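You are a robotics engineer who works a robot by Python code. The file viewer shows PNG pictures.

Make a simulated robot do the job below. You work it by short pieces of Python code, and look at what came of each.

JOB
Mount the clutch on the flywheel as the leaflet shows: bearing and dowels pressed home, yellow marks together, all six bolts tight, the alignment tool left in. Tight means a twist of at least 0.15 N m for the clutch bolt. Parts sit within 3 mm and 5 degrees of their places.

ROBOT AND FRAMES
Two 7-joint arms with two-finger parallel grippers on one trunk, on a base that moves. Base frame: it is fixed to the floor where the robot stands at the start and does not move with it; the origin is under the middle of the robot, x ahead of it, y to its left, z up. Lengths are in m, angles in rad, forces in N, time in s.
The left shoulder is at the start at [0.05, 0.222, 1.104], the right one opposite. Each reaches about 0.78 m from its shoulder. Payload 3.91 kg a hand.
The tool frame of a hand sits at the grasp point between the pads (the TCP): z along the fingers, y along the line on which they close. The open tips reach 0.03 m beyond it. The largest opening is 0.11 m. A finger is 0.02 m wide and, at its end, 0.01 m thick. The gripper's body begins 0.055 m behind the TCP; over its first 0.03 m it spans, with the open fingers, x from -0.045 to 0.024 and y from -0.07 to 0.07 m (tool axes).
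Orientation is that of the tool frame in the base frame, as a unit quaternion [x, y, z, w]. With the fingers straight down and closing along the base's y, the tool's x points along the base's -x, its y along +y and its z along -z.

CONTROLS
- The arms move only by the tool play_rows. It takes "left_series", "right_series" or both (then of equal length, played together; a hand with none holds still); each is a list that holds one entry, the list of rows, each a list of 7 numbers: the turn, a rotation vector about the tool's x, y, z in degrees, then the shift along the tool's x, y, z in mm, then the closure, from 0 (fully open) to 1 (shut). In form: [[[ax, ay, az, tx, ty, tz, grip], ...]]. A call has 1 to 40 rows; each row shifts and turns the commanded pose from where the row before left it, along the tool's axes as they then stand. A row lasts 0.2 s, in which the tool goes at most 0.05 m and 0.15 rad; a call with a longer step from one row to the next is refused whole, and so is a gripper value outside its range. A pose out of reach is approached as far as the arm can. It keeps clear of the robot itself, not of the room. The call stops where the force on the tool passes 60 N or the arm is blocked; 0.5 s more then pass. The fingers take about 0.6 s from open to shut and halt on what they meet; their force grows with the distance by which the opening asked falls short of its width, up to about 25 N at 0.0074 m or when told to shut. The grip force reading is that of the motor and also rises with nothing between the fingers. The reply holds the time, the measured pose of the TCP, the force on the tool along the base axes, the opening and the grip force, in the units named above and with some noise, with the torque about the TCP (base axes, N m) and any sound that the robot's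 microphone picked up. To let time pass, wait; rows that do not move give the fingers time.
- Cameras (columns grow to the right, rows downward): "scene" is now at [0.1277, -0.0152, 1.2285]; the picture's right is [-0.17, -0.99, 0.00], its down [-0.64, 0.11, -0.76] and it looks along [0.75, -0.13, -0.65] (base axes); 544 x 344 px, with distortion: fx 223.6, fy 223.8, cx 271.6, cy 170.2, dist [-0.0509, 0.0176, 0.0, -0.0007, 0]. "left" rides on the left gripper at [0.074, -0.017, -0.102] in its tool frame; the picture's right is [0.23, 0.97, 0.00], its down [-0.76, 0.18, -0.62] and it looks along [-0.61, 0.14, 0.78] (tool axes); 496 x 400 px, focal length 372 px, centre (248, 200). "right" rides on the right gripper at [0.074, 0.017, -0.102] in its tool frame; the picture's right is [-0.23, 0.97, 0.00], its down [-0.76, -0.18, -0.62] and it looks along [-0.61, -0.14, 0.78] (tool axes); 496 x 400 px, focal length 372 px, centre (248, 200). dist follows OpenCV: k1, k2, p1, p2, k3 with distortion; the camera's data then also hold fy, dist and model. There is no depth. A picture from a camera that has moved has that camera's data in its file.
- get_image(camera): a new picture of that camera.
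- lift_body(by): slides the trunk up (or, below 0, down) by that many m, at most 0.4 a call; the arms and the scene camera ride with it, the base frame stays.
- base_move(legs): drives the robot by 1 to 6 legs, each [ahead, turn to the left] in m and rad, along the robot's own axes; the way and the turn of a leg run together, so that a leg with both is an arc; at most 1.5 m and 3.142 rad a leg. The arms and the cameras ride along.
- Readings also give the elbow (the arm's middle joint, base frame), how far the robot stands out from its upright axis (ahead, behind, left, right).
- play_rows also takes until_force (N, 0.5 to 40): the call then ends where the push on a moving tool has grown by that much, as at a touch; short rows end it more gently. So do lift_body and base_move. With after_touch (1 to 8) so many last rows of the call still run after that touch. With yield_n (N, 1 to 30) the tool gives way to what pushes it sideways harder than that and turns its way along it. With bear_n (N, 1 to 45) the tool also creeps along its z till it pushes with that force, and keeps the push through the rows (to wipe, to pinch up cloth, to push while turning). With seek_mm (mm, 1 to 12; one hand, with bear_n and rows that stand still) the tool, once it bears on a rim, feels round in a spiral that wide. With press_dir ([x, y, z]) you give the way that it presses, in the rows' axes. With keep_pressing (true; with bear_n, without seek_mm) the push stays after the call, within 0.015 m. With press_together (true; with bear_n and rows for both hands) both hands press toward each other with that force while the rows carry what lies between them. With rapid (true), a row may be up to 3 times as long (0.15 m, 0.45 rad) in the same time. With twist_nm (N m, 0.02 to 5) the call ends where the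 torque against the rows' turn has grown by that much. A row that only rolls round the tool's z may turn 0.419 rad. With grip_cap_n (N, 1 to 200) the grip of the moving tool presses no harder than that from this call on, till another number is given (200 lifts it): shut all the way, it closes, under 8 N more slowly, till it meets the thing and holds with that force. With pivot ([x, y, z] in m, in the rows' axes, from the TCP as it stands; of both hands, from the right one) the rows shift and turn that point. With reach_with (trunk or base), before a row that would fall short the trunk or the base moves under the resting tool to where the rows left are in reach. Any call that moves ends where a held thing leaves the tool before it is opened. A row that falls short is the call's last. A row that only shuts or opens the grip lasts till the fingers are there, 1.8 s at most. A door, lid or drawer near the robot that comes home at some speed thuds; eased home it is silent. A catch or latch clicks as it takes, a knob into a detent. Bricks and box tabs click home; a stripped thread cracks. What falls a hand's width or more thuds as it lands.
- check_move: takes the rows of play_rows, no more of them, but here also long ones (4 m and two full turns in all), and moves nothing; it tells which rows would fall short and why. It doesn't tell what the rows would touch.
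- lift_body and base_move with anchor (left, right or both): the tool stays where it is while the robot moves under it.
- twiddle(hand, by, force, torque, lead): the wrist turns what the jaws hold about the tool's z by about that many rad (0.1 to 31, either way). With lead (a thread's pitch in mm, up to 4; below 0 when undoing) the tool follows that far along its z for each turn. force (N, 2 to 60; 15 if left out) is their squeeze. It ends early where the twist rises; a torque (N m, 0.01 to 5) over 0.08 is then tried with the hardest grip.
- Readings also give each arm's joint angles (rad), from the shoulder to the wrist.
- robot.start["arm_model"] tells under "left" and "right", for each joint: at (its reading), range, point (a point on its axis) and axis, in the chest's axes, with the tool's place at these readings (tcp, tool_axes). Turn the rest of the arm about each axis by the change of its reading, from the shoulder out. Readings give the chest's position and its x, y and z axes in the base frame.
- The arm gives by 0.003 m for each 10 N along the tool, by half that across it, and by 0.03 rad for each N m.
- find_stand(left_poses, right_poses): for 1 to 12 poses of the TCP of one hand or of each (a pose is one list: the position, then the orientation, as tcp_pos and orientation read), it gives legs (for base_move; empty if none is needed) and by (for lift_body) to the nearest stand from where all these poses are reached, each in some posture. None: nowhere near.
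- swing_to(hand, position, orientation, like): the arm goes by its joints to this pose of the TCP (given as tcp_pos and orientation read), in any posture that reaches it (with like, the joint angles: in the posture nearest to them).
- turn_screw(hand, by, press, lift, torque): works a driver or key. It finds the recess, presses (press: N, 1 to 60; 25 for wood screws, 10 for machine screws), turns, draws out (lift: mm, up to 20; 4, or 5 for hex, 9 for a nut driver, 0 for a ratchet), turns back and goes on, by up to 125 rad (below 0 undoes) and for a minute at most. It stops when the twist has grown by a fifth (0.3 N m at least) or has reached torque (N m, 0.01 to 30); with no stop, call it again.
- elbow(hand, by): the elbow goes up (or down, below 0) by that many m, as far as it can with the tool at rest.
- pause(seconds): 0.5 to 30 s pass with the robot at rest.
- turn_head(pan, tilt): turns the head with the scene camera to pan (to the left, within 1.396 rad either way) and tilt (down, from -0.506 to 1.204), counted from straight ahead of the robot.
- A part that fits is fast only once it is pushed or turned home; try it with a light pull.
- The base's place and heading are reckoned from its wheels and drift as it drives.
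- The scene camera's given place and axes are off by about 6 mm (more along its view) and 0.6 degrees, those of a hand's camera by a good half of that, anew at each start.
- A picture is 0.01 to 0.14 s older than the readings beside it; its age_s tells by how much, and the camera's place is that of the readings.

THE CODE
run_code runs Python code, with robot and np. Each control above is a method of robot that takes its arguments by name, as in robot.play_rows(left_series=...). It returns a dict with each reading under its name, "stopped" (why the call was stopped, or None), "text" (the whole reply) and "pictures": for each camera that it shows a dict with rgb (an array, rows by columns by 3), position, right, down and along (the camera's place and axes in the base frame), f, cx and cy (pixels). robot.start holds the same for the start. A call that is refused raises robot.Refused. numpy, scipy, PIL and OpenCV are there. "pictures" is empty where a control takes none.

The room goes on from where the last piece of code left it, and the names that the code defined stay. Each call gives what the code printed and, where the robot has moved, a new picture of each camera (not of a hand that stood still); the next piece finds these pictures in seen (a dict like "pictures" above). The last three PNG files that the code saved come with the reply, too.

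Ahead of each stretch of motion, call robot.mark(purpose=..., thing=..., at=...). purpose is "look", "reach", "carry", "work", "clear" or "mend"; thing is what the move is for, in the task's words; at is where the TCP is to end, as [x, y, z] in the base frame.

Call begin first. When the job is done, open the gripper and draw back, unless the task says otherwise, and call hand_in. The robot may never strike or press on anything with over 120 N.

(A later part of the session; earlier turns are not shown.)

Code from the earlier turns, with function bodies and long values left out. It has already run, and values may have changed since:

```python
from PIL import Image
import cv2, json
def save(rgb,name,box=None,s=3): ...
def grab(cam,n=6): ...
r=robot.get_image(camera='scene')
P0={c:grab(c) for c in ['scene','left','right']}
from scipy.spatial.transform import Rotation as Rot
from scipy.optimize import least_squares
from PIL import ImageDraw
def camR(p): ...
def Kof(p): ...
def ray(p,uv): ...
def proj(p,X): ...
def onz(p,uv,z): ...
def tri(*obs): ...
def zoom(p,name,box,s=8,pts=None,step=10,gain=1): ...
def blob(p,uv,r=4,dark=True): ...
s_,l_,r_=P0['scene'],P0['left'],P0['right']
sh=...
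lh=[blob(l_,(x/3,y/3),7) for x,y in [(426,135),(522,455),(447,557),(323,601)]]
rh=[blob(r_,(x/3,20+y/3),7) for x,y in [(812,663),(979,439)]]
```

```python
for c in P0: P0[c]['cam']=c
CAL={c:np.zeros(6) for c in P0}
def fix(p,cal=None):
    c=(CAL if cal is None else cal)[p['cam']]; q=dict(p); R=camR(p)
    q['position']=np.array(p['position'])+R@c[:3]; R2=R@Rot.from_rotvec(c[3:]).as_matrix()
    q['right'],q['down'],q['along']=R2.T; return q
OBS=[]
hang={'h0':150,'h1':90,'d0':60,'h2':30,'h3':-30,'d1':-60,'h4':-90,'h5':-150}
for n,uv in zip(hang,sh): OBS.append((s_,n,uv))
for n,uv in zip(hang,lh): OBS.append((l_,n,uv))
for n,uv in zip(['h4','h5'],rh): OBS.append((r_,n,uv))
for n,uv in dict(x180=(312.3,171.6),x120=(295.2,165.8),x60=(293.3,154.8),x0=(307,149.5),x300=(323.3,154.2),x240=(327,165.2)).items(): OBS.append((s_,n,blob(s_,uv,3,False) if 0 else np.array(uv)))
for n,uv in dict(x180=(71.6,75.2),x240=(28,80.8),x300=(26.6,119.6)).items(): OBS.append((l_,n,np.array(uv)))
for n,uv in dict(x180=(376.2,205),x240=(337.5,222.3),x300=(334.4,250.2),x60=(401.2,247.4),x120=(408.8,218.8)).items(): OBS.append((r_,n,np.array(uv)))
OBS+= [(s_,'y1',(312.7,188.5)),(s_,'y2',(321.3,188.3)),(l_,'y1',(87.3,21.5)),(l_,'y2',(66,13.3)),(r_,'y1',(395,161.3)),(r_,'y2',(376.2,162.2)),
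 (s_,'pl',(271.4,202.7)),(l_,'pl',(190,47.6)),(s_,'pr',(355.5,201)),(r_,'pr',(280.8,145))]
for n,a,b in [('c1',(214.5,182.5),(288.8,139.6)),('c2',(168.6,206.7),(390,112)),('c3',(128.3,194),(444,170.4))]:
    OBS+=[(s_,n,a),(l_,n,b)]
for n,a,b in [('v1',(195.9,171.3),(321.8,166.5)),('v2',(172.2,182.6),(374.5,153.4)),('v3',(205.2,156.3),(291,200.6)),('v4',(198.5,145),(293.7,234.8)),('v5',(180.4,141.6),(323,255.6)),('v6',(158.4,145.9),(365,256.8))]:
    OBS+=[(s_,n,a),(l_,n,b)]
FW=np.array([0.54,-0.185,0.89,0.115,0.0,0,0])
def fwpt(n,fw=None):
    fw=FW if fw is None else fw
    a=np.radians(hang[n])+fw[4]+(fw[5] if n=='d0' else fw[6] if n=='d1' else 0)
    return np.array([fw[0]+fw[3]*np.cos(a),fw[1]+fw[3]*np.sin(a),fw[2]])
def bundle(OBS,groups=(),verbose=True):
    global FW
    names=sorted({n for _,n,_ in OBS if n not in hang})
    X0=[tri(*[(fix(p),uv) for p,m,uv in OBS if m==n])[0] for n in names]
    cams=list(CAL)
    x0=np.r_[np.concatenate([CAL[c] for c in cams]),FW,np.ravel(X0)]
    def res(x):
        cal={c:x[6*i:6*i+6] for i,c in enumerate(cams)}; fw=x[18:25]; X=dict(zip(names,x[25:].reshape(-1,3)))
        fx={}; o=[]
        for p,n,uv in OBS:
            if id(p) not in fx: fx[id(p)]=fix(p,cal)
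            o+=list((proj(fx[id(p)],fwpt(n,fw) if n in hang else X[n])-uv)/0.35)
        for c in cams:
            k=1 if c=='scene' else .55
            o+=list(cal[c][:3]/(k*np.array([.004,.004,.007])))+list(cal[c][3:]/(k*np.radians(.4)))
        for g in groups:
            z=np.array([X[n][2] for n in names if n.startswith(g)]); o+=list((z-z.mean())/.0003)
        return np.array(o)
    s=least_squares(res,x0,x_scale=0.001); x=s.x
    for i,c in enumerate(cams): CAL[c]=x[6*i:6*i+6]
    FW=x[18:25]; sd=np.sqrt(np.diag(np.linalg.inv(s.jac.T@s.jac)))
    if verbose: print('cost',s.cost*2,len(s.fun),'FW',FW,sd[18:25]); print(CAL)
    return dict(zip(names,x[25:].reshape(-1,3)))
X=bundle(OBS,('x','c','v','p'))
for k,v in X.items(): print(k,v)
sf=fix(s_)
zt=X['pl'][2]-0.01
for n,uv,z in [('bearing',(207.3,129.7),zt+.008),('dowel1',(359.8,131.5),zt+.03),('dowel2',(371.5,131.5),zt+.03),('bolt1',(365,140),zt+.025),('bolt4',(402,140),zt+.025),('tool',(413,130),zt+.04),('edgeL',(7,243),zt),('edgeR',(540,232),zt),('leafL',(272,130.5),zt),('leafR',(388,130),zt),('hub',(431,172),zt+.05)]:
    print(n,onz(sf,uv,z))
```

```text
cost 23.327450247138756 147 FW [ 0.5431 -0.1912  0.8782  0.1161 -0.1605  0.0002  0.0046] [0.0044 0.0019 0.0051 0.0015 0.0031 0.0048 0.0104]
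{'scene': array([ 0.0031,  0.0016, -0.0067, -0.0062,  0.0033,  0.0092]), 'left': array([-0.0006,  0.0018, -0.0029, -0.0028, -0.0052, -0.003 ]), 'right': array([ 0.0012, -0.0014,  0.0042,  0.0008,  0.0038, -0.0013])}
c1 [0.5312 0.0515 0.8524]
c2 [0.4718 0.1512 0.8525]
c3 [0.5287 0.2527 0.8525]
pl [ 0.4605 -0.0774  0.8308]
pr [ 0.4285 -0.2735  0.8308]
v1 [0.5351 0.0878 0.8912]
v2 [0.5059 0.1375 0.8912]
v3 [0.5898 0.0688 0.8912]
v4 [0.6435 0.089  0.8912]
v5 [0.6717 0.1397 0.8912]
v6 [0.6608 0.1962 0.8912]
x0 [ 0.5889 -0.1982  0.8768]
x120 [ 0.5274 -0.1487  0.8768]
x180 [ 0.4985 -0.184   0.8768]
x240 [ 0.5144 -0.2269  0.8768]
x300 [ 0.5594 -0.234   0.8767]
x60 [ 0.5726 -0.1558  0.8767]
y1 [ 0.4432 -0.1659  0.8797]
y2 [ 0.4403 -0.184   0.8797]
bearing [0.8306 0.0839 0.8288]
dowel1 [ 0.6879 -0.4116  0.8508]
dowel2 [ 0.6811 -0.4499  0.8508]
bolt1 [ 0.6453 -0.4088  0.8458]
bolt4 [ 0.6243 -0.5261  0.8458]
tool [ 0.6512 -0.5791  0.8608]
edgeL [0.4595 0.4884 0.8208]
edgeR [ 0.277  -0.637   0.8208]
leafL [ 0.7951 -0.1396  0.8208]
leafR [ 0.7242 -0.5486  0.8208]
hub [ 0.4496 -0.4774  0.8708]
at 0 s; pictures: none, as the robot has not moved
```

```python
def Rdown(yaw=0,tilt=0):
    # yaw about base z; tilt>0 leans fingers forward (away from the camera side)
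    return Rot.from_euler('z',yaw)*Rot.from_euler('y',-tilt)*Rot.from_quat([0,1,0,0])
def pose(p,yaw=0,tilt=0): return list(map(float,p))+list(map(float,Rdown(yaw,tilt).as_quat()))
th=-0.16
L=[pose([0.83,0.084,0.852],th),pose([0.83,0.084,0.92],th),pose([0.543,-0.191,0.9],th),pose([0.606,0.26,0.885],th),pose([0.56,-0.08,1.0],th)]
R_=[pose([0.688,-0.41,0.87],th),pose([0.61,-0.605,0.87],th),pose([0.651,-0.579,1.0],th),pose([0.45,-0.477,0.885],th),pose([0.57,0.043,0.885],th),pose([0.543,-0.191,0.9],th)]
print(robot.find_stand(left_poses=L,right_poses=R_))
print(robot.find_stand(left_poses=L[:2]))
print(robot.find_stand(left_poses=L[2:],right_poses=R_))
```

```text
{'stopped': None, 'text': 'legs: [[0.0, -0.321], [0.2372, 0.0], [0.0, 0.059]]\nby: 0.0', 'legs': [[0.0, -0.321], [0.2372, 0.0], [0.0, 0.059]], 'by': 0.0, 'pictures': {}}
{'stopped': None, 'text': 'legs: [[0.15, 0.0], [0.0, -1.047]]\nby: 0.0', 'legs': [[0.15, 0.0], [0.0, -1.047]], 'by': 0.0, 'pictures': {}}
{'stopped': None, 'text': 'legs: [[0.0, -0.321], [0.2372, 0.0], [0.0, 0.321]]\nby: 0.0', 'legs': [[0.0, -0.321], [0.2372, 0.0], [0.0, 0.321]], 'by': 0.0, 'pictures': {}}
at 0 s; pictures: scene
```

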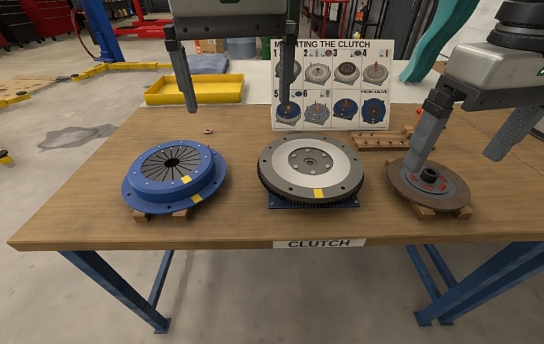

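```python
AM=robot.start['arm_model']
def fk(h,q,allp=False):
    m=AM[h]; R=np.eye(3); t=np.zeros(3); pts=[]
    for i in range(7):
        a=np.array(m['axis'][i]); a=a/np.linalg.norm(a); p=np.array(m['point'][i])
        pts.append(R@p+t)
        Ri=cv2.Rodrigues(a*(q[i]-m['at'][i]))[0]
        t=R@(p-Ri@p)+t; R=R@Ri
    out=(R@np.array(m['tcp'])+t, R@np.array(m['tool_axes']).T)
    return out+(np.array(pts),) if allp else out
for h in AM:
    q=np.array(AM[h]['at']); 
    for e in [0.035,0.2,0.4,0.6,2.5]:
        q[3]=e; P=fk(h,q,True)[2]; print(h,e,np.linalg.norm(P[5]-P[1]))
robot.mark(purpose='look',thing='bench edge',at=[0.4025,-0.0239,1.1346])
r=robot.turn_head(pan=-0.171,tilt=1.1); print(r['text'])
```

```text
left 0.035 0.5862416768741903
left 0.2 0.586694393812883
left 0.4 0.5818958171590999
left 0.6 0.5712847588035947
left 2.5 0.22274937519553945
right 0.035 0.5861709465902359
right 0.2 0.5866290700903661
right 0.4 0.5818376455810377
right 0.6 0.571234328091673
right 2.5 0.2227858238766853
clock: 1.3
left_tcp_pos: [0.4025, -0.0239, 1.1346]
left_orientation: [-0.001, 1.0, -0.001, 0.0]
left_ft_force: [-0.4, -0.5, -0.7]
left_torque: [-0.04, 0.0, 0.0]
left_gripper_width: 0.1101
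left_grasp_force: 0.0
left_joint angles: [2.004, 0.11, -1.388, 1.337, -1.189, 1.876, -1.813]
left_elbow: [0.3161, 0.2353, 1.2321]
right_tcp_pos: [0.2898, -0.2809, 1.0903]
right_orientation: [0.001, 1.0, 0.0, 0.0]
right_ft_force: [0.0, -0.3, 0.1]
right_torque: [0.01, 0.01, 0.0]
right_gripper_width: 0.1101
right_grasp_force: 0.0
right_joint angles: [-0.106, 2.061, 0.599, 2.192, -0.904, 1.628, -2.321]
right_elbow: [0.0796, -0.4821, 1.2506]
trunk travel left (down, up): [-0.346, 0.137]
robot x, y, heading: [0.0002, -0.0024, -0.001]
stands out: [0.448, 0.293, 0.298, 0.553]
chest position: [-0.0002, 0.0, 1.1043]
chest axes: [[1.0, 0.0, 0.0], [0.0, 1.0, 0.0], [0.0, 0.0, 1.0]]
head pan, tilt: [-0.171, 1.098]
at 1 s; pictures: scene
```

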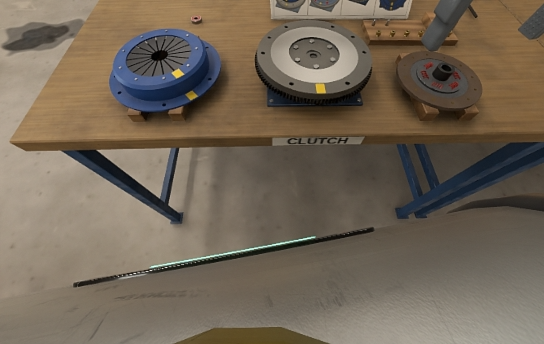

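```python
def grab(cam,n=6):
    ps=[robot.get_image(camera=cam) for _ in range(n)]
    p=dict(ps[-1]['pictures'][cam]); p['cam']=cam
    p['rgb']=np.mean([q['pictures'][cam]['rgb'].astype(float) for q in ps],0)
    for k in ['position','right','down','along']: p[k]=np.mean([q['pictures'][cam][k] for q in ps],0)
    return p
s1=grab('scene')
def sim(legs,x=0,y=-0.0024,h=0):
    for a,t in legs:
        c=a*np.sinc(t/2/np.pi); x+=c*np.cos(h+t/2); y+=c*np.sin(h+t/2); h+=t
    return x,y,h,x*np.cos(th)+y*np.sin(th),-x*np.sin(th)+y*np.cos(th)
legs=[[0.06,-0.58],[0.138,0.42]]
print(sim(legs))
robot.mark(purpose='reach',thing='bearing',at=[0.58,-0.155,1.135])
r=robot.base_move(legs=legs); print(r['text'])
```

```text
(np.float64(0.18440972845062614), np.float64(-0.06885460789947007), -0.15999999999999998, np.float64(0.1930241078940194), np.float64(-0.03859532028551396))
clock: 4.9
left_tcp_pos: [0.5729, -0.1618, 1.1359]
left_orientation: [0.087, 0.996, -0.001, -0.001]
left_ft_force: [-0.3, 0.4, 1.1]
left_torque: [-0.01, 0.04, 0.0]
left_gripper_width: 0.1101
left_grasp_force: 0.1
left_joint angles: [2.002, 0.11, -1.388, 1.337, -1.189, 1.876, -1.813]
left_elbow: [0.5343, 0.1082, 1.2317]
right_tcp_pos: [0.4182, -0.3943, 1.0904]
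right_orientation: [0.088, 0.996, 0.0, 0.001]
right_ft_force: [-0.4, 0.2, -0.1]
right_torque: [0.01, -0.02, -0.02]
right_gripper_width: 0.1101
right_grasp_force: 0.1
right_joint angles: [-0.106, 2.061, 0.599, 2.192, -0.904, 1.628, -2.321]
right_elbow: [0.1789, -0.553, 1.2538]
trunk travel left (down, up): [-0.346, 0.137]
robot x, y, heading: [0.184, -0.0656, -0.17]
stands out: [0.448, 0.293, 0.298, 0.553]
chest position: [0.1803, -0.0684, 1.1037]
chest axes: [[0.9849, -0.1732, 0.0002], [0.1732, 0.9849, 0.0], [-0.0002, 0.0, 1.0]]
head pan, tilt: [-0.171, 1.098]
at 5 s; pictures: scene, right, left
```

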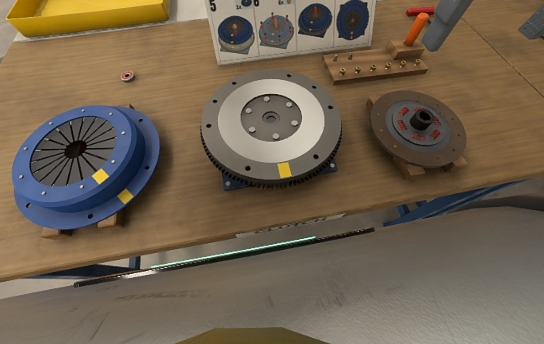

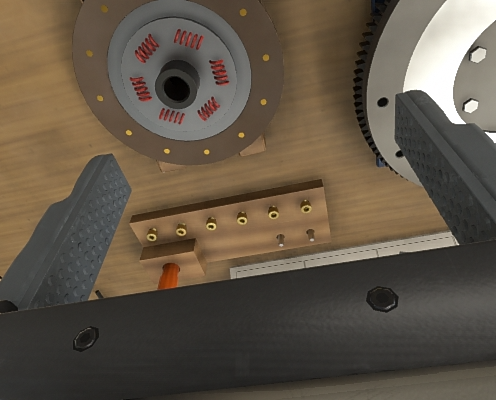

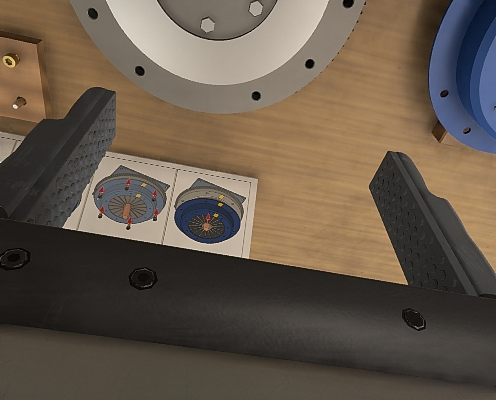

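```python
ST=r
P1={c:grab(c) for c in ['scene','left','right']}
zoom(P1['scene'],'a.png',(310,0,490,100),8)
zoom(P1['right'],'b.png',(80,160,350,310),5)
zoom(P1['left'],'c.png',(0,0,280,260),5)
```

```text
at 5 s; pictures: a.png, b.png, c.png
```

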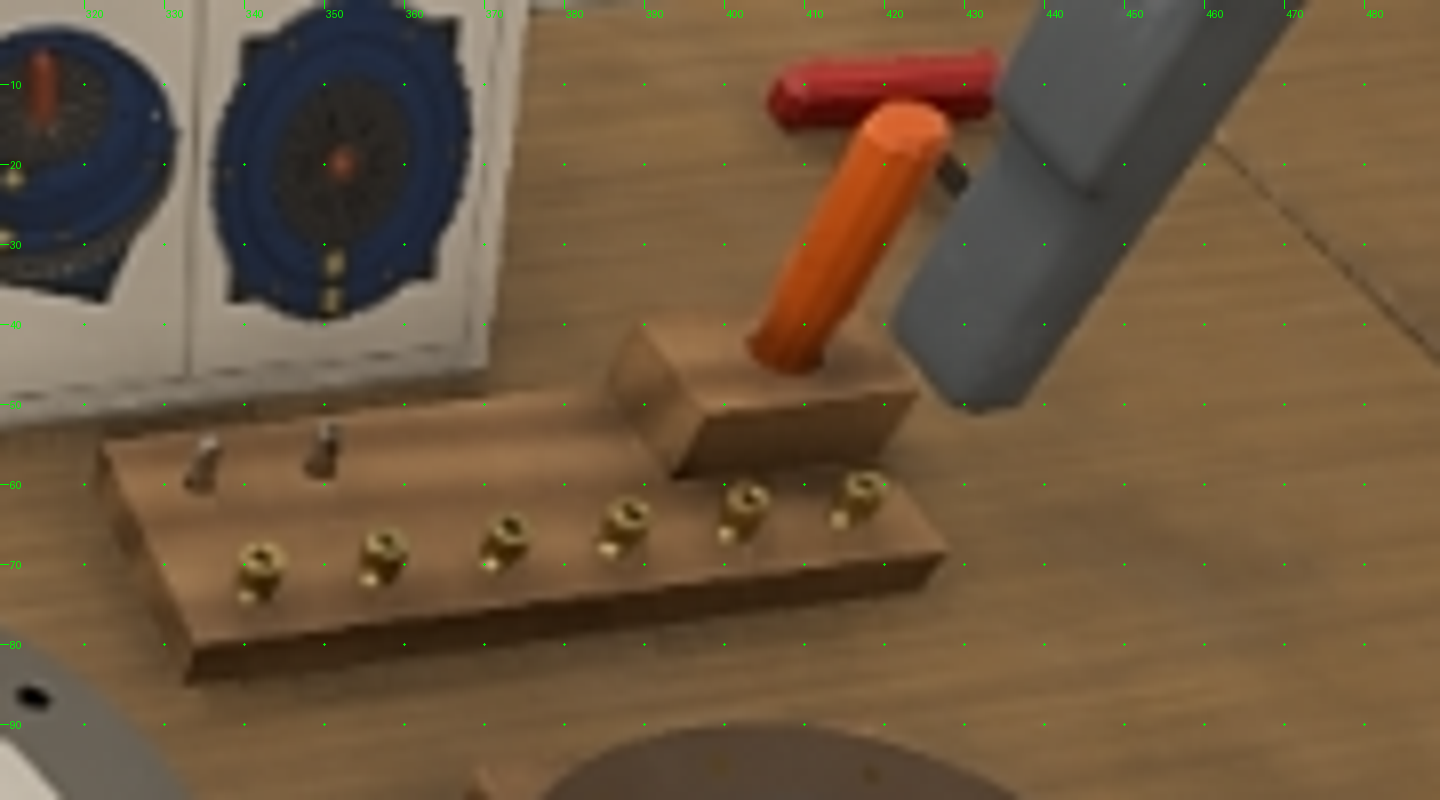

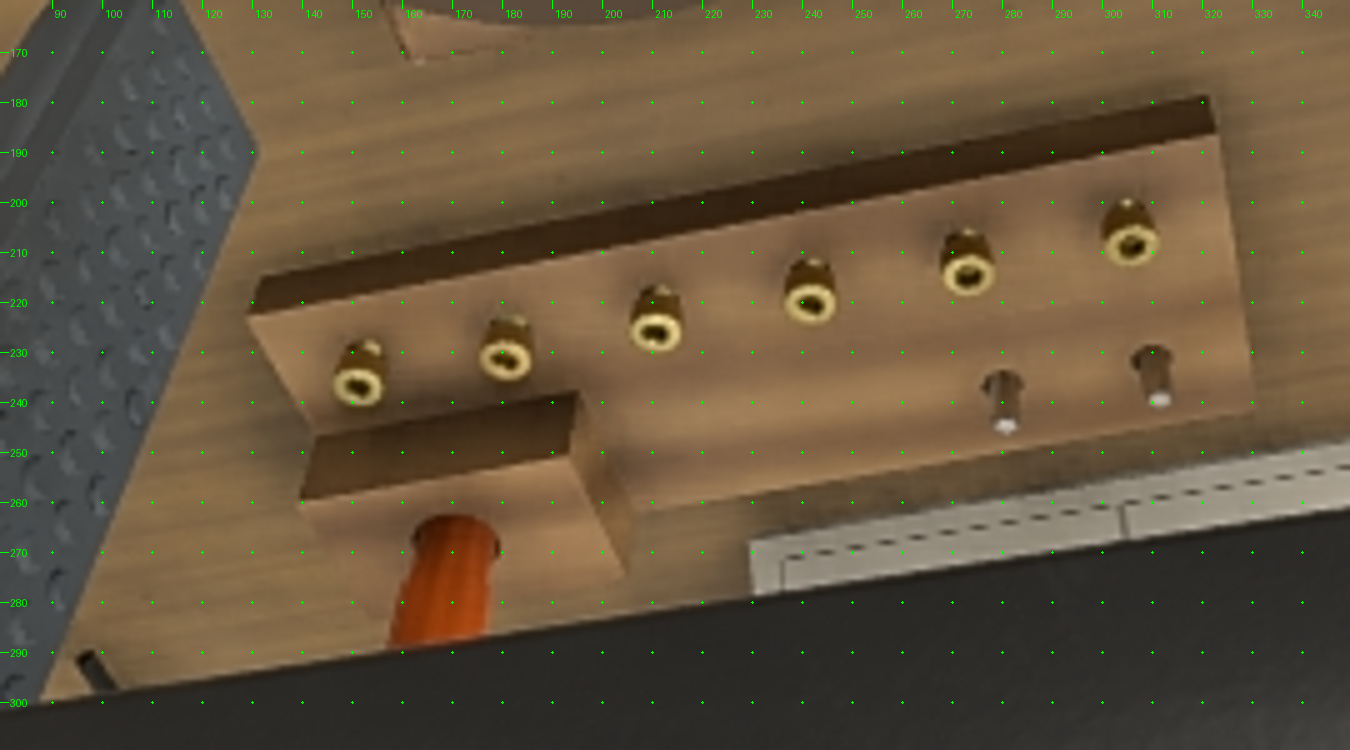

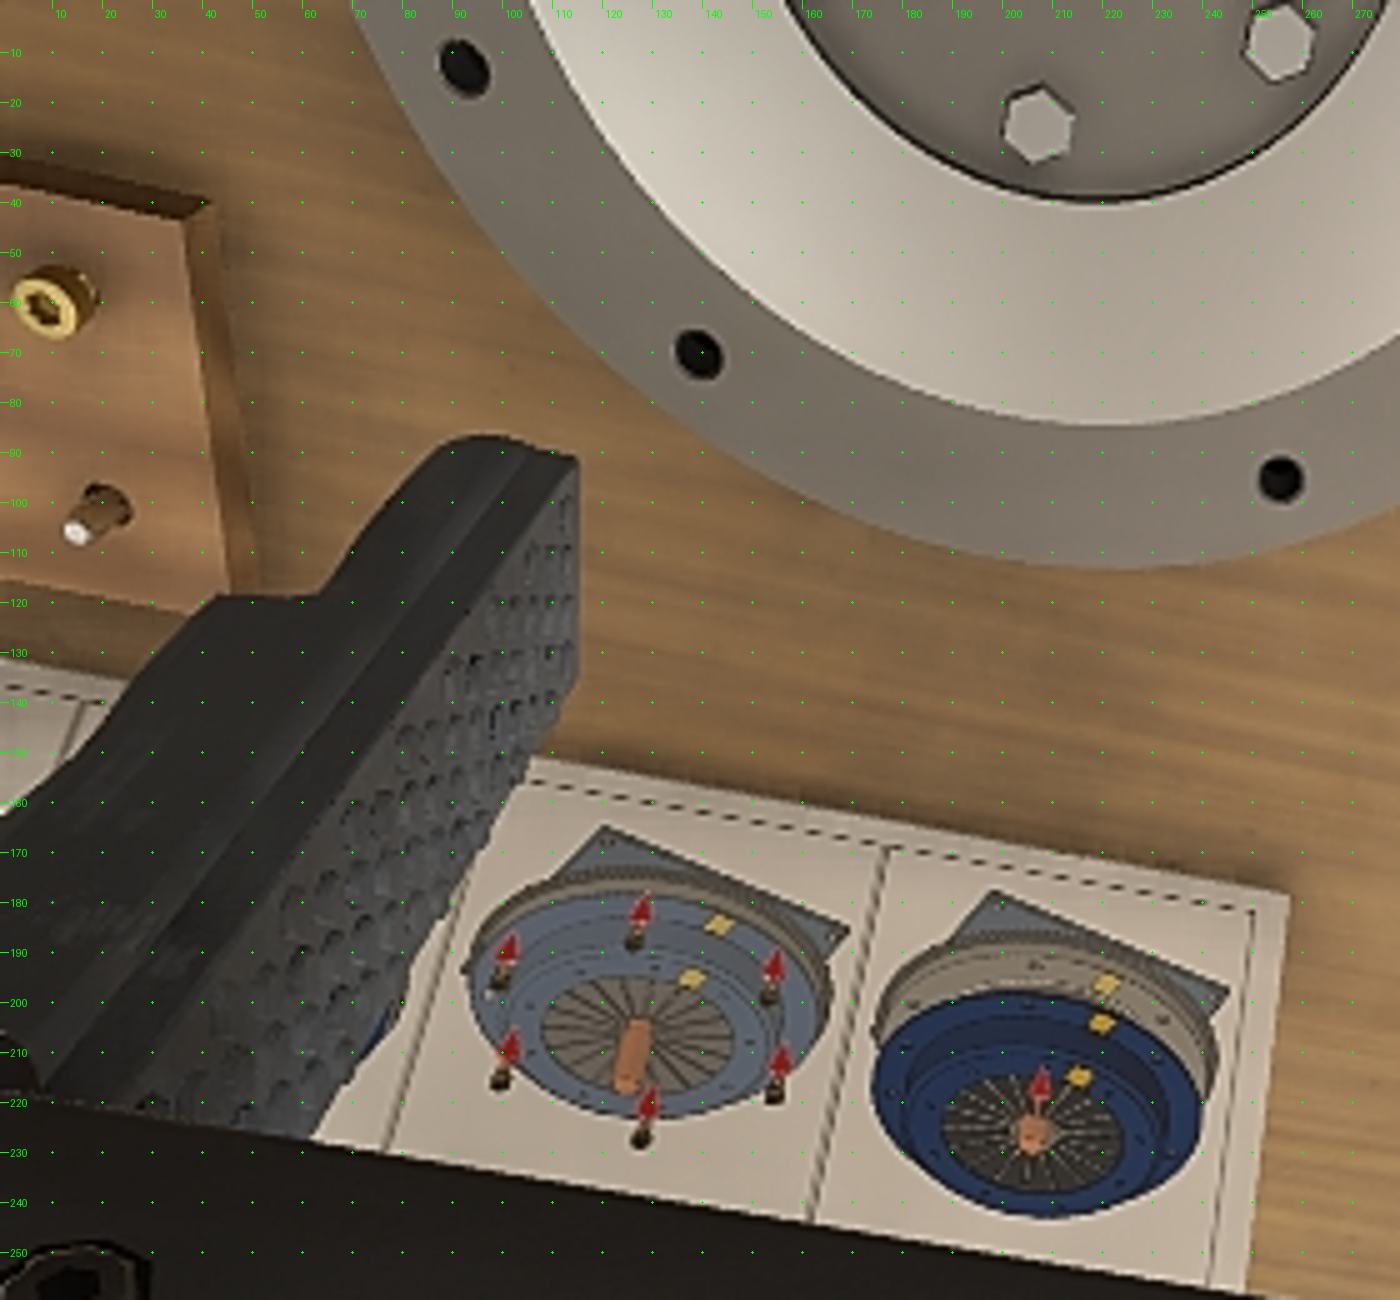

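```python
zoom(P1['scene'],'d.png',(190,60,350,200),8)
zoom(P1['right'],'e.png',(60,0,300,180),5)
zoom(P1['scene'],'f.png',(0,60,170,240),7)
```

```text
at 5 s; pictures: d.png, e.png, f.png
```

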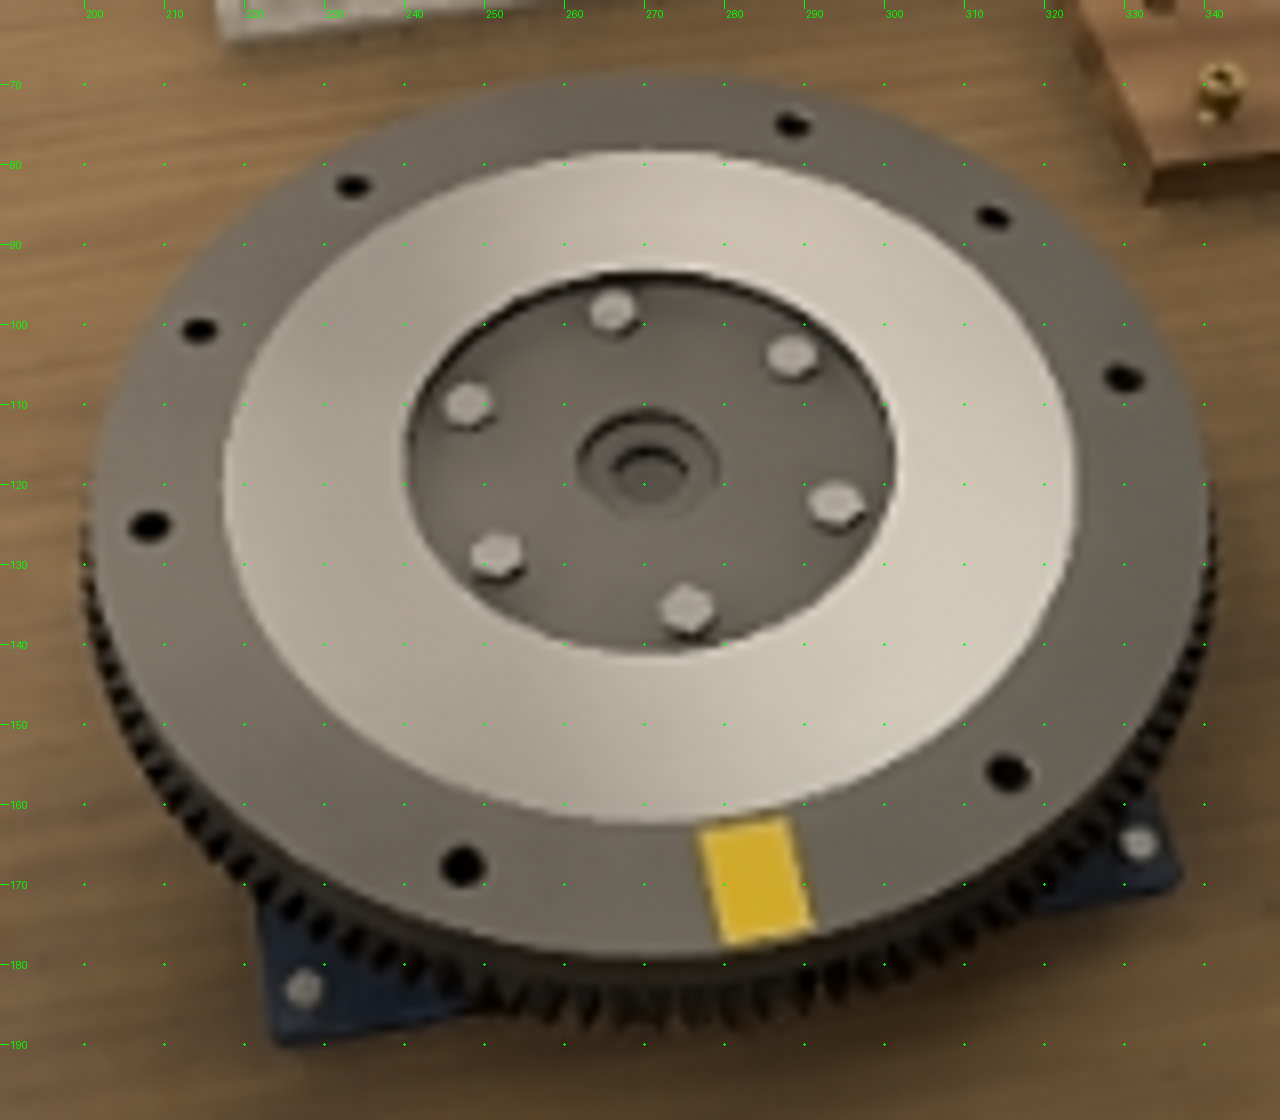

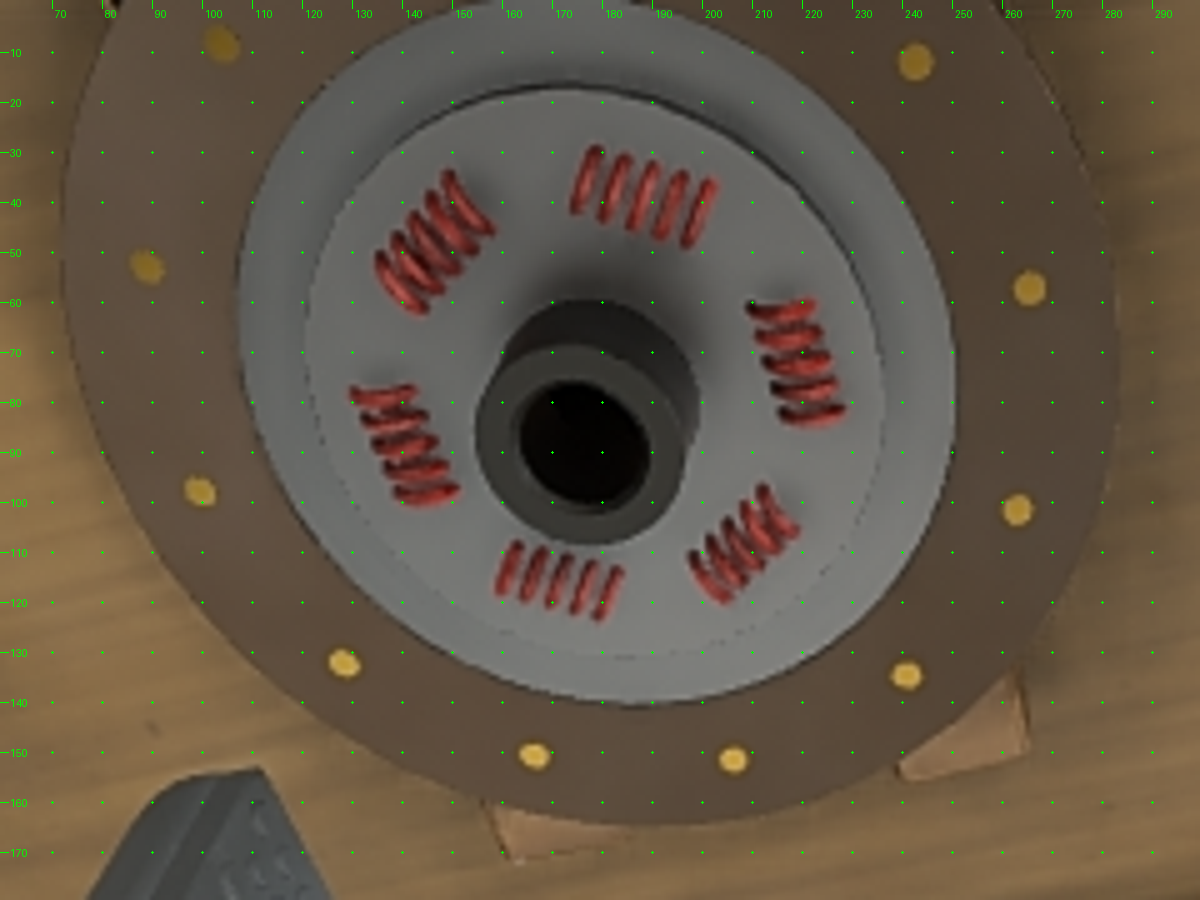

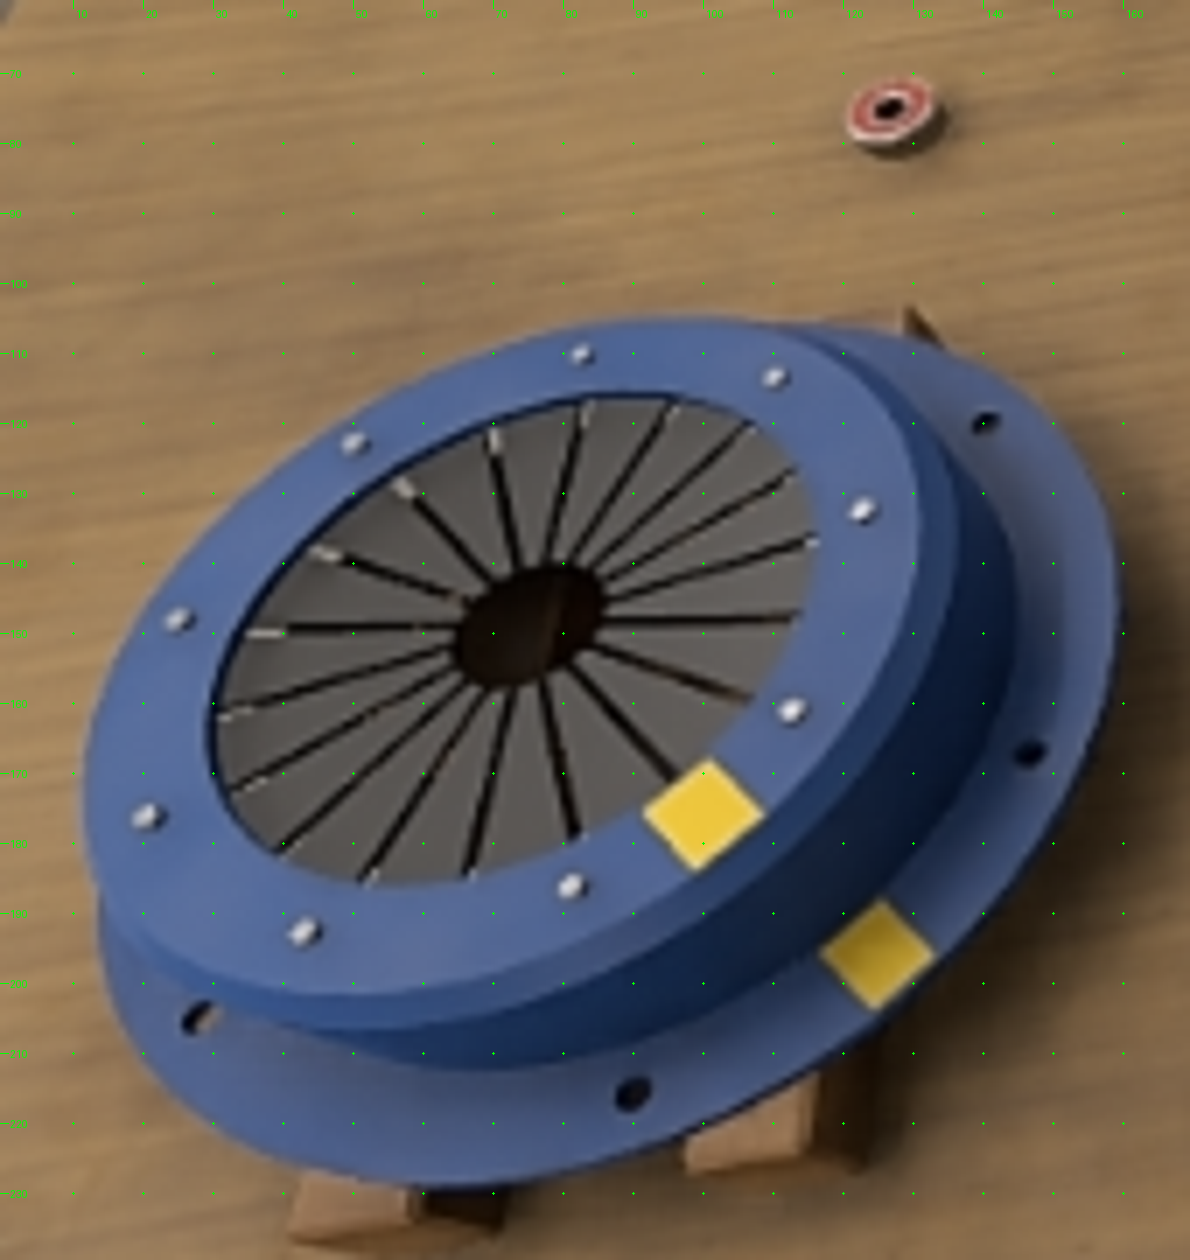

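```python
for c in P0: P0[c]['old']=True
s2,l2,r2=P1['scene'],P1['left'],P1['right']
def add(p,d,r=None,dark=True):
    for n,uv in d.items():
        q=blob(p,uv,r,dark) if r else np.array(uv,float)
        if np.linalg.norm(q-uv)>1.5: print('moved',n,uv,q)
        OBS.append((p,n,q))
add(s2,dict(h0=(247.3,167.7),h1=(208.2,125.2),d0=(214.3,100.7),h2=(233.5,82.7),h3=(288.5,75),d1=(313.6,86.6),h4=(330,106.8),h5=(315.4,156)),4)
add(l2,dict(d1=(92.5,13.3),h3=(139.3,70.3),h2=(255.7,95.3),d0=(309.5,63.5)),7)
add(r2,dict(h4=(382,101.5)),7)
add(s2,dict(x180=(275.4,135.4),x120=(251.5,128.6),x60=(247.8,109.7),x0=(266,98),x300=(288.3,103.8),x240=(293.8,122),pl=(227.5,183),pr=(331.8,164.8),y1=(276.4,163.4),y2=(287.9,161.6)))
add(l2,dict(x0=(207.3,24.8),x60=(255.6,8.3)))
add(s2,dict(b0=(342.2,69),b1=(357.9,67.2),b2=(373.3,65.4),b3=(388.3,63.6),b4=(403,61.6),b5=(417.4,60.1),w0=(335.6,54.7),w1=(350.9,53.1)))
add(r2,dict(b0=(305.8,208.5),b1=(273.2,214.4),b2=(241.7,220.2),b3=(210.8,226),b4=(180.7,231.5),b5=(151.2,236.8),w0=(311.5,239.2),w1=(280.7,244.6)))
add(l2,dict(b0=(8.6,61),w0=(14.7,106)))
add(s2,dict(c0=(140.4,119.8),c1=(146.6,167.1),c2=(90,215.7),c3=(28,204.8),v1=(112.6,161),v2=(81.2,186.2),v3=(122.7,132.4),v4=(110.2,113.4),v5=(82.7,110.1),v6=(50.1,122.8),v7=(25,148),v8=(20.6,176.2),v9=(43.1,192.7),bear=(126.6,74.9)))
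add(s_,dict(c0=(214.4,154),v7=(140.2,157.7),v8=(134.3,172.3),v9=(146.6,183),bear=(207.2,129.7))); add(l_,dict(c0=(265.2,212.2)))
add(r2,dict(hub=(176,88.3))); add(s_,dict(hub=(431,171.5)))
add(s2,dict(k0=(333.6,80.3),k1=(428,68.4),leaf=(217.5,64.8)));add(r2,dict(k0=(323,186),k1=(129,222.6)));add(l2,dict(k0=(36,43.7),leaf=(257.5,178.5)))
ODO=np.zeros(3)
def fix(p,cal=None,odo=None):
    c=(CAL if cal is None else cal)[p['cam']]; q=dict(p); R=camR(p)
    pos=np.array(p['position'])+R@c[:3]; R2=R@cv2.Rodrigues(np.array(c[3:]))[0]
    if p.get('old'):
        o=ODO if odo is None else odo; Z=cv2.Rodrigues(np.array([0,0,o[2]]))[0]; pos=Z@pos+[o[0],o[1],0]; R2=Z@R2
    q['position']=pos; q['right'],q['down'],q['along']=R2.T; return q
EXTRA=[]
def bundle(OBS,groups=('x','c','v','p','b0b1b2b3b4b5','k','w'),verbose=True):
    global FW,ODO
    names=sorted({n for _,n,_ in OBS if n not in hang})
    X0=[tri(*[(fix(p),uv) for p,m,uv in OBS if m==n])[0] for n in names]
    cams=list(CAL); pics=list({id(p):p for p,_,_ in OBS}.values())
    by=[([n for q,n,_ in OBS if q is p],np.array([uv for q,n,uv in OBS if q is p])) for p in pics]
    N=len(pics)
    x0=np.r_[np.concatenate([CAL[c] for c in cams]),FW,ODO,np.zeros(3*N),np.ravel(X0)]
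    def res(x):
        cal={c:x[6*i:6*i+6] for i,c in enumerate(cams)}; fw=x[18:25]; odo=x[25:28]; J=x[28:28+3*N].reshape(-1,3); X=dict(zip(names,x[28+3*N:].reshape(-1,3)))
        X.update({n:fwpt(n,fw) for n in hang}); o=[]
        for p,(ns,uv),j in zip(pics,by,J):
            c=cal[p['cam']].copy(); c[3:]+=j
            o+=list(((proj(fix(p,{p['cam']:c},odo),[X[n] for n in ns])-uv)/0.25).ravel())
        for c in cams:
            k=1 if c=='scene' else .55
            o+=list(cal[c][:3]/(k*np.array([.004,.004,.007])))+list(cal[c][3:]/(k*np.radians(.4)))
        o+=list(odo/[.003,.003,.005])+list(J.ravel()/0.0008)
        for g in groups:
            z=np.array([X[n][2] for n in names if (n.startswith(g) if len(g)==1 else n in g)]); o+=list((z-z.mean())/.0003)
        for f in EXTRA: o+=list(np.ravel(f(cal,fw,X)))
        return np.array(o)
    s=least_squares(res,x0,x_scale=0.001); x=s.x
    for i,c in enumerate(cams): CAL[c]=x[6*i:6*i+6]
    FW=x[18:25]; ODO=x[25:28]; sd=np.sqrt(np.diag(np.linalg.inv(s.jac.T@s.jac)))
    if verbose:
        print('cost',s.cost*2,len(s.fun),'FW',FW,sd[18:25],'odo',ODO); print(CAL); print('sd',sd[:18])
        k=0
        for i,(p,(ns,uv)) in enumerate(zip(pics,by)):
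            for n in ns:
                e=s.fun[k:k+2]*.25;k+=2
                if np.linalg.norm(e)>.7: print('res',i,p['cam'],n,e)
    X=dict(zip(names,x[28+3*N:].reshape(-1,3))); X.update({n:fwpt(n) for n in hang}); return X
X=bundle(OBS)
for k,v in X.items(): print(k,v)
```

```text
cost 91.09128932553504 326 FW [ 0.5416 -0.1915  0.8744  0.1178 -0.1613 -0.0001 -0.0017] [0.0024 0.0015 0.0032 0.0009 0.0021 0.0021 0.0021] odo [-0.0035  0.0008 -0.0025]
{'scene': array([ 0.0009,  0.0037, -0.01  , -0.0049,  0.0031,  0.0077]), 'left': array([ 0.0016,  0.0011, -0.0033, -0.0056, -0.0049, -0.0051]), 'right': array([-0.001 , -0.0029,  0.002 , -0.0001,  0.0058, -0.0037])}
sd [0.0018 0.0012 0.0014 0.0017 0.0018 0.0018 0.0015 0.0016 0.002  0.002  0.002  0.0019 0.0017 0.0014 0.0019 0.0025 0.0026 0.0021]
b0 [ 0.6429 -0.4124  0.8424]
b1 [ 0.6365 -0.4521  0.8423]
b2 [ 0.63   -0.4917  0.8424]
b3 [ 0.6237 -0.5315  0.8423]
b4 [ 0.6173 -0.5712  0.8423]
b5 [ 0.6106 -0.6108  0.8423]
bear [0.8371 0.0877 0.8223]
c0 [0.6473 0.0557 0.8481]
c1 [0.53   0.0543 0.8481]
c2 [0.4699 0.1552 0.848 ]
c3 [0.5275 0.2578 0.848 ]
hub [ 0.4397 -0.4707  0.8767]
k0 [ 0.6271 -0.3843  0.8307]
k1 [ 0.5861 -0.6319  0.8308]
leaf [ 0.7977 -0.137   0.8161]
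pl [ 0.4584 -0.0761  0.8261]
pr [ 0.4255 -0.2749  0.8261]
v1 [0.5341 0.0912 0.887 ]
v2 [0.5044 0.1415 0.887 ]
v3 [0.5895 0.0719 0.887 ]
v4 [0.6441 0.0924 0.887 ]
v5 [0.6727 0.1435 0.8869]
v6 [0.6618 0.2009 0.887 ]
v7 [0.6162 0.2377 0.8869]
v8 [0.5581 0.237  0.887 ]
v9 [0.5136 0.1989 0.887 ]
w0 [ 0.6928 -0.4208  0.8456]
w1 [ 0.6864 -0.4605  0.8455]
x0 [ 0.5873 -0.1987  0.8735]
x120 [ 0.5255 -0.1483  0.8735]
x180 [ 0.4963 -0.1839  0.8734]
x240 [ 0.5125 -0.2274  0.8733]
x300 [ 0.558  -0.2347  0.8733]
x60 [ 0.5711 -0.1555  0.8736]
y1 [ 0.4404 -0.1655  0.8758]
y2 [ 0.4376 -0.184   0.8757]
h0 [ 0.4504 -0.117   0.8744]
h1 [ 0.5606 -0.0753  0.8744]
d0 [ 0.6162 -0.1003  0.8744]
h2 [ 0.6518 -0.1498  0.8744]
h3 [ 0.6329 -0.266   0.8744]
d1 [ 0.5832 -0.3017  0.8744]
h4 [ 0.5227 -0.3078  0.8744]
h5 [ 0.4315 -0.2333  0.8744]
at 5 s; pictures: none, as the robot has not moved
```

```python
def TP(h,st=None):
    st=st or ST
    return np.array(st[h+'_tcp_pos'],float),Rot.from_quat(st[h+'_orientation'])
for h,p in [('left',l2),('right',r2)]:
    t,R=TP(h)
    print(h,R.inv().apply(p['position']-t),(R.inv()*Rot.from_matrix(camR(p))).as_matrix().T)
    t0,R0=TP(h,robot.start); q=P0[h]
    print(h,R0.inv().apply(q['position']-t0),(R0.inv()*Rot.from_matrix(camR(q))).as_matrix().T)
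    pts=[t+R.apply([x,y,z]) for y in(-.055,.055) for x in (.01,-.01) for z in (.03,.0)]
    uv=proj(fix(p),pts); print(uv, proj(p,pts))
    a=(60,70,160,220) if h=='left' else (60,130,160,280)
    b=(350,130,450,280) if h=='left' else (370,70,470,220)
    zoom(p,'t1.png',a,7,uv,gain=1.6);zoom(p,'t2.png',b,7,uv,gain=1.6)
    Image.fromarray(np.hstack([np.array(Image.open(f)) for f in('t1.png','t2.png')])).save(h+'.png')
import os; os.remove('t1.png'); os.remove('t2.png')
```

```text
left [ 0.0738 -0.0165 -0.0998] [[ 0.2268  0.9739 -0.0014]
 [-0.7606  0.1763 -0.6248]
 [-0.6083  0.1428  0.7808]]
left [ 0.0733 -0.0185 -0.1006] [[ 0.2252  0.9743 -0.0032]
 [-0.7618  0.1741 -0.6239]
 [-0.6074  0.1429  0.7815]]
[[105.7813  88.1984]
 [ 76.3015 126.624 ]
 [106.1401 134.7227]
 [ 79.5771 177.98  ]
 [379.6259 147.4689]
 [402.7601 192.0116]
 [359.6455 185.3024]
 [377.5067 232.2043]] [[104.226   91.3097]
 [ 74.0895 131.0227]
 [104.6609 138.8044]
 [ 77.5779 183.6169]
 [383.9235 150.5635]
 [409.1229 196.2969]
 [363.3807 189.0341]
 [382.9174 237.2456]]
right [ 0.0722  0.0172 -0.1019] [[-0.2278  0.9737  0.0004]
 [-0.7622 -0.178  -0.6224]
 [-0.606  -0.1421  0.7827]]
right [ 0.0742  0.0172 -0.1023] [[-0.227   0.9739 -0.0006]
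 [-0.7604 -0.1776 -0.6246]
 [-0.6084 -0.1414  0.7809]]
[[108.7554 152.2407]
 [ 82.8574 198.6044]
 [129.4704 191.0333]
 [109.3932 239.9231]
 [390.7124  93.6691]
 [421.2335 133.8833]
 [390.1082 141.3194]
 [417.4893 186.6747]] [[110.3007 146.3356]
 [ 84.9564 190.7726]
 [130.8779 184.9829]
 [111.1838 232.057 ]
 [387.8626  86.4993]
 [417.1102 124.6009]
 [387.8445 134.1454]
 [414.2355 177.5344]]
at 5 s; pictures: left.png, right.png
```

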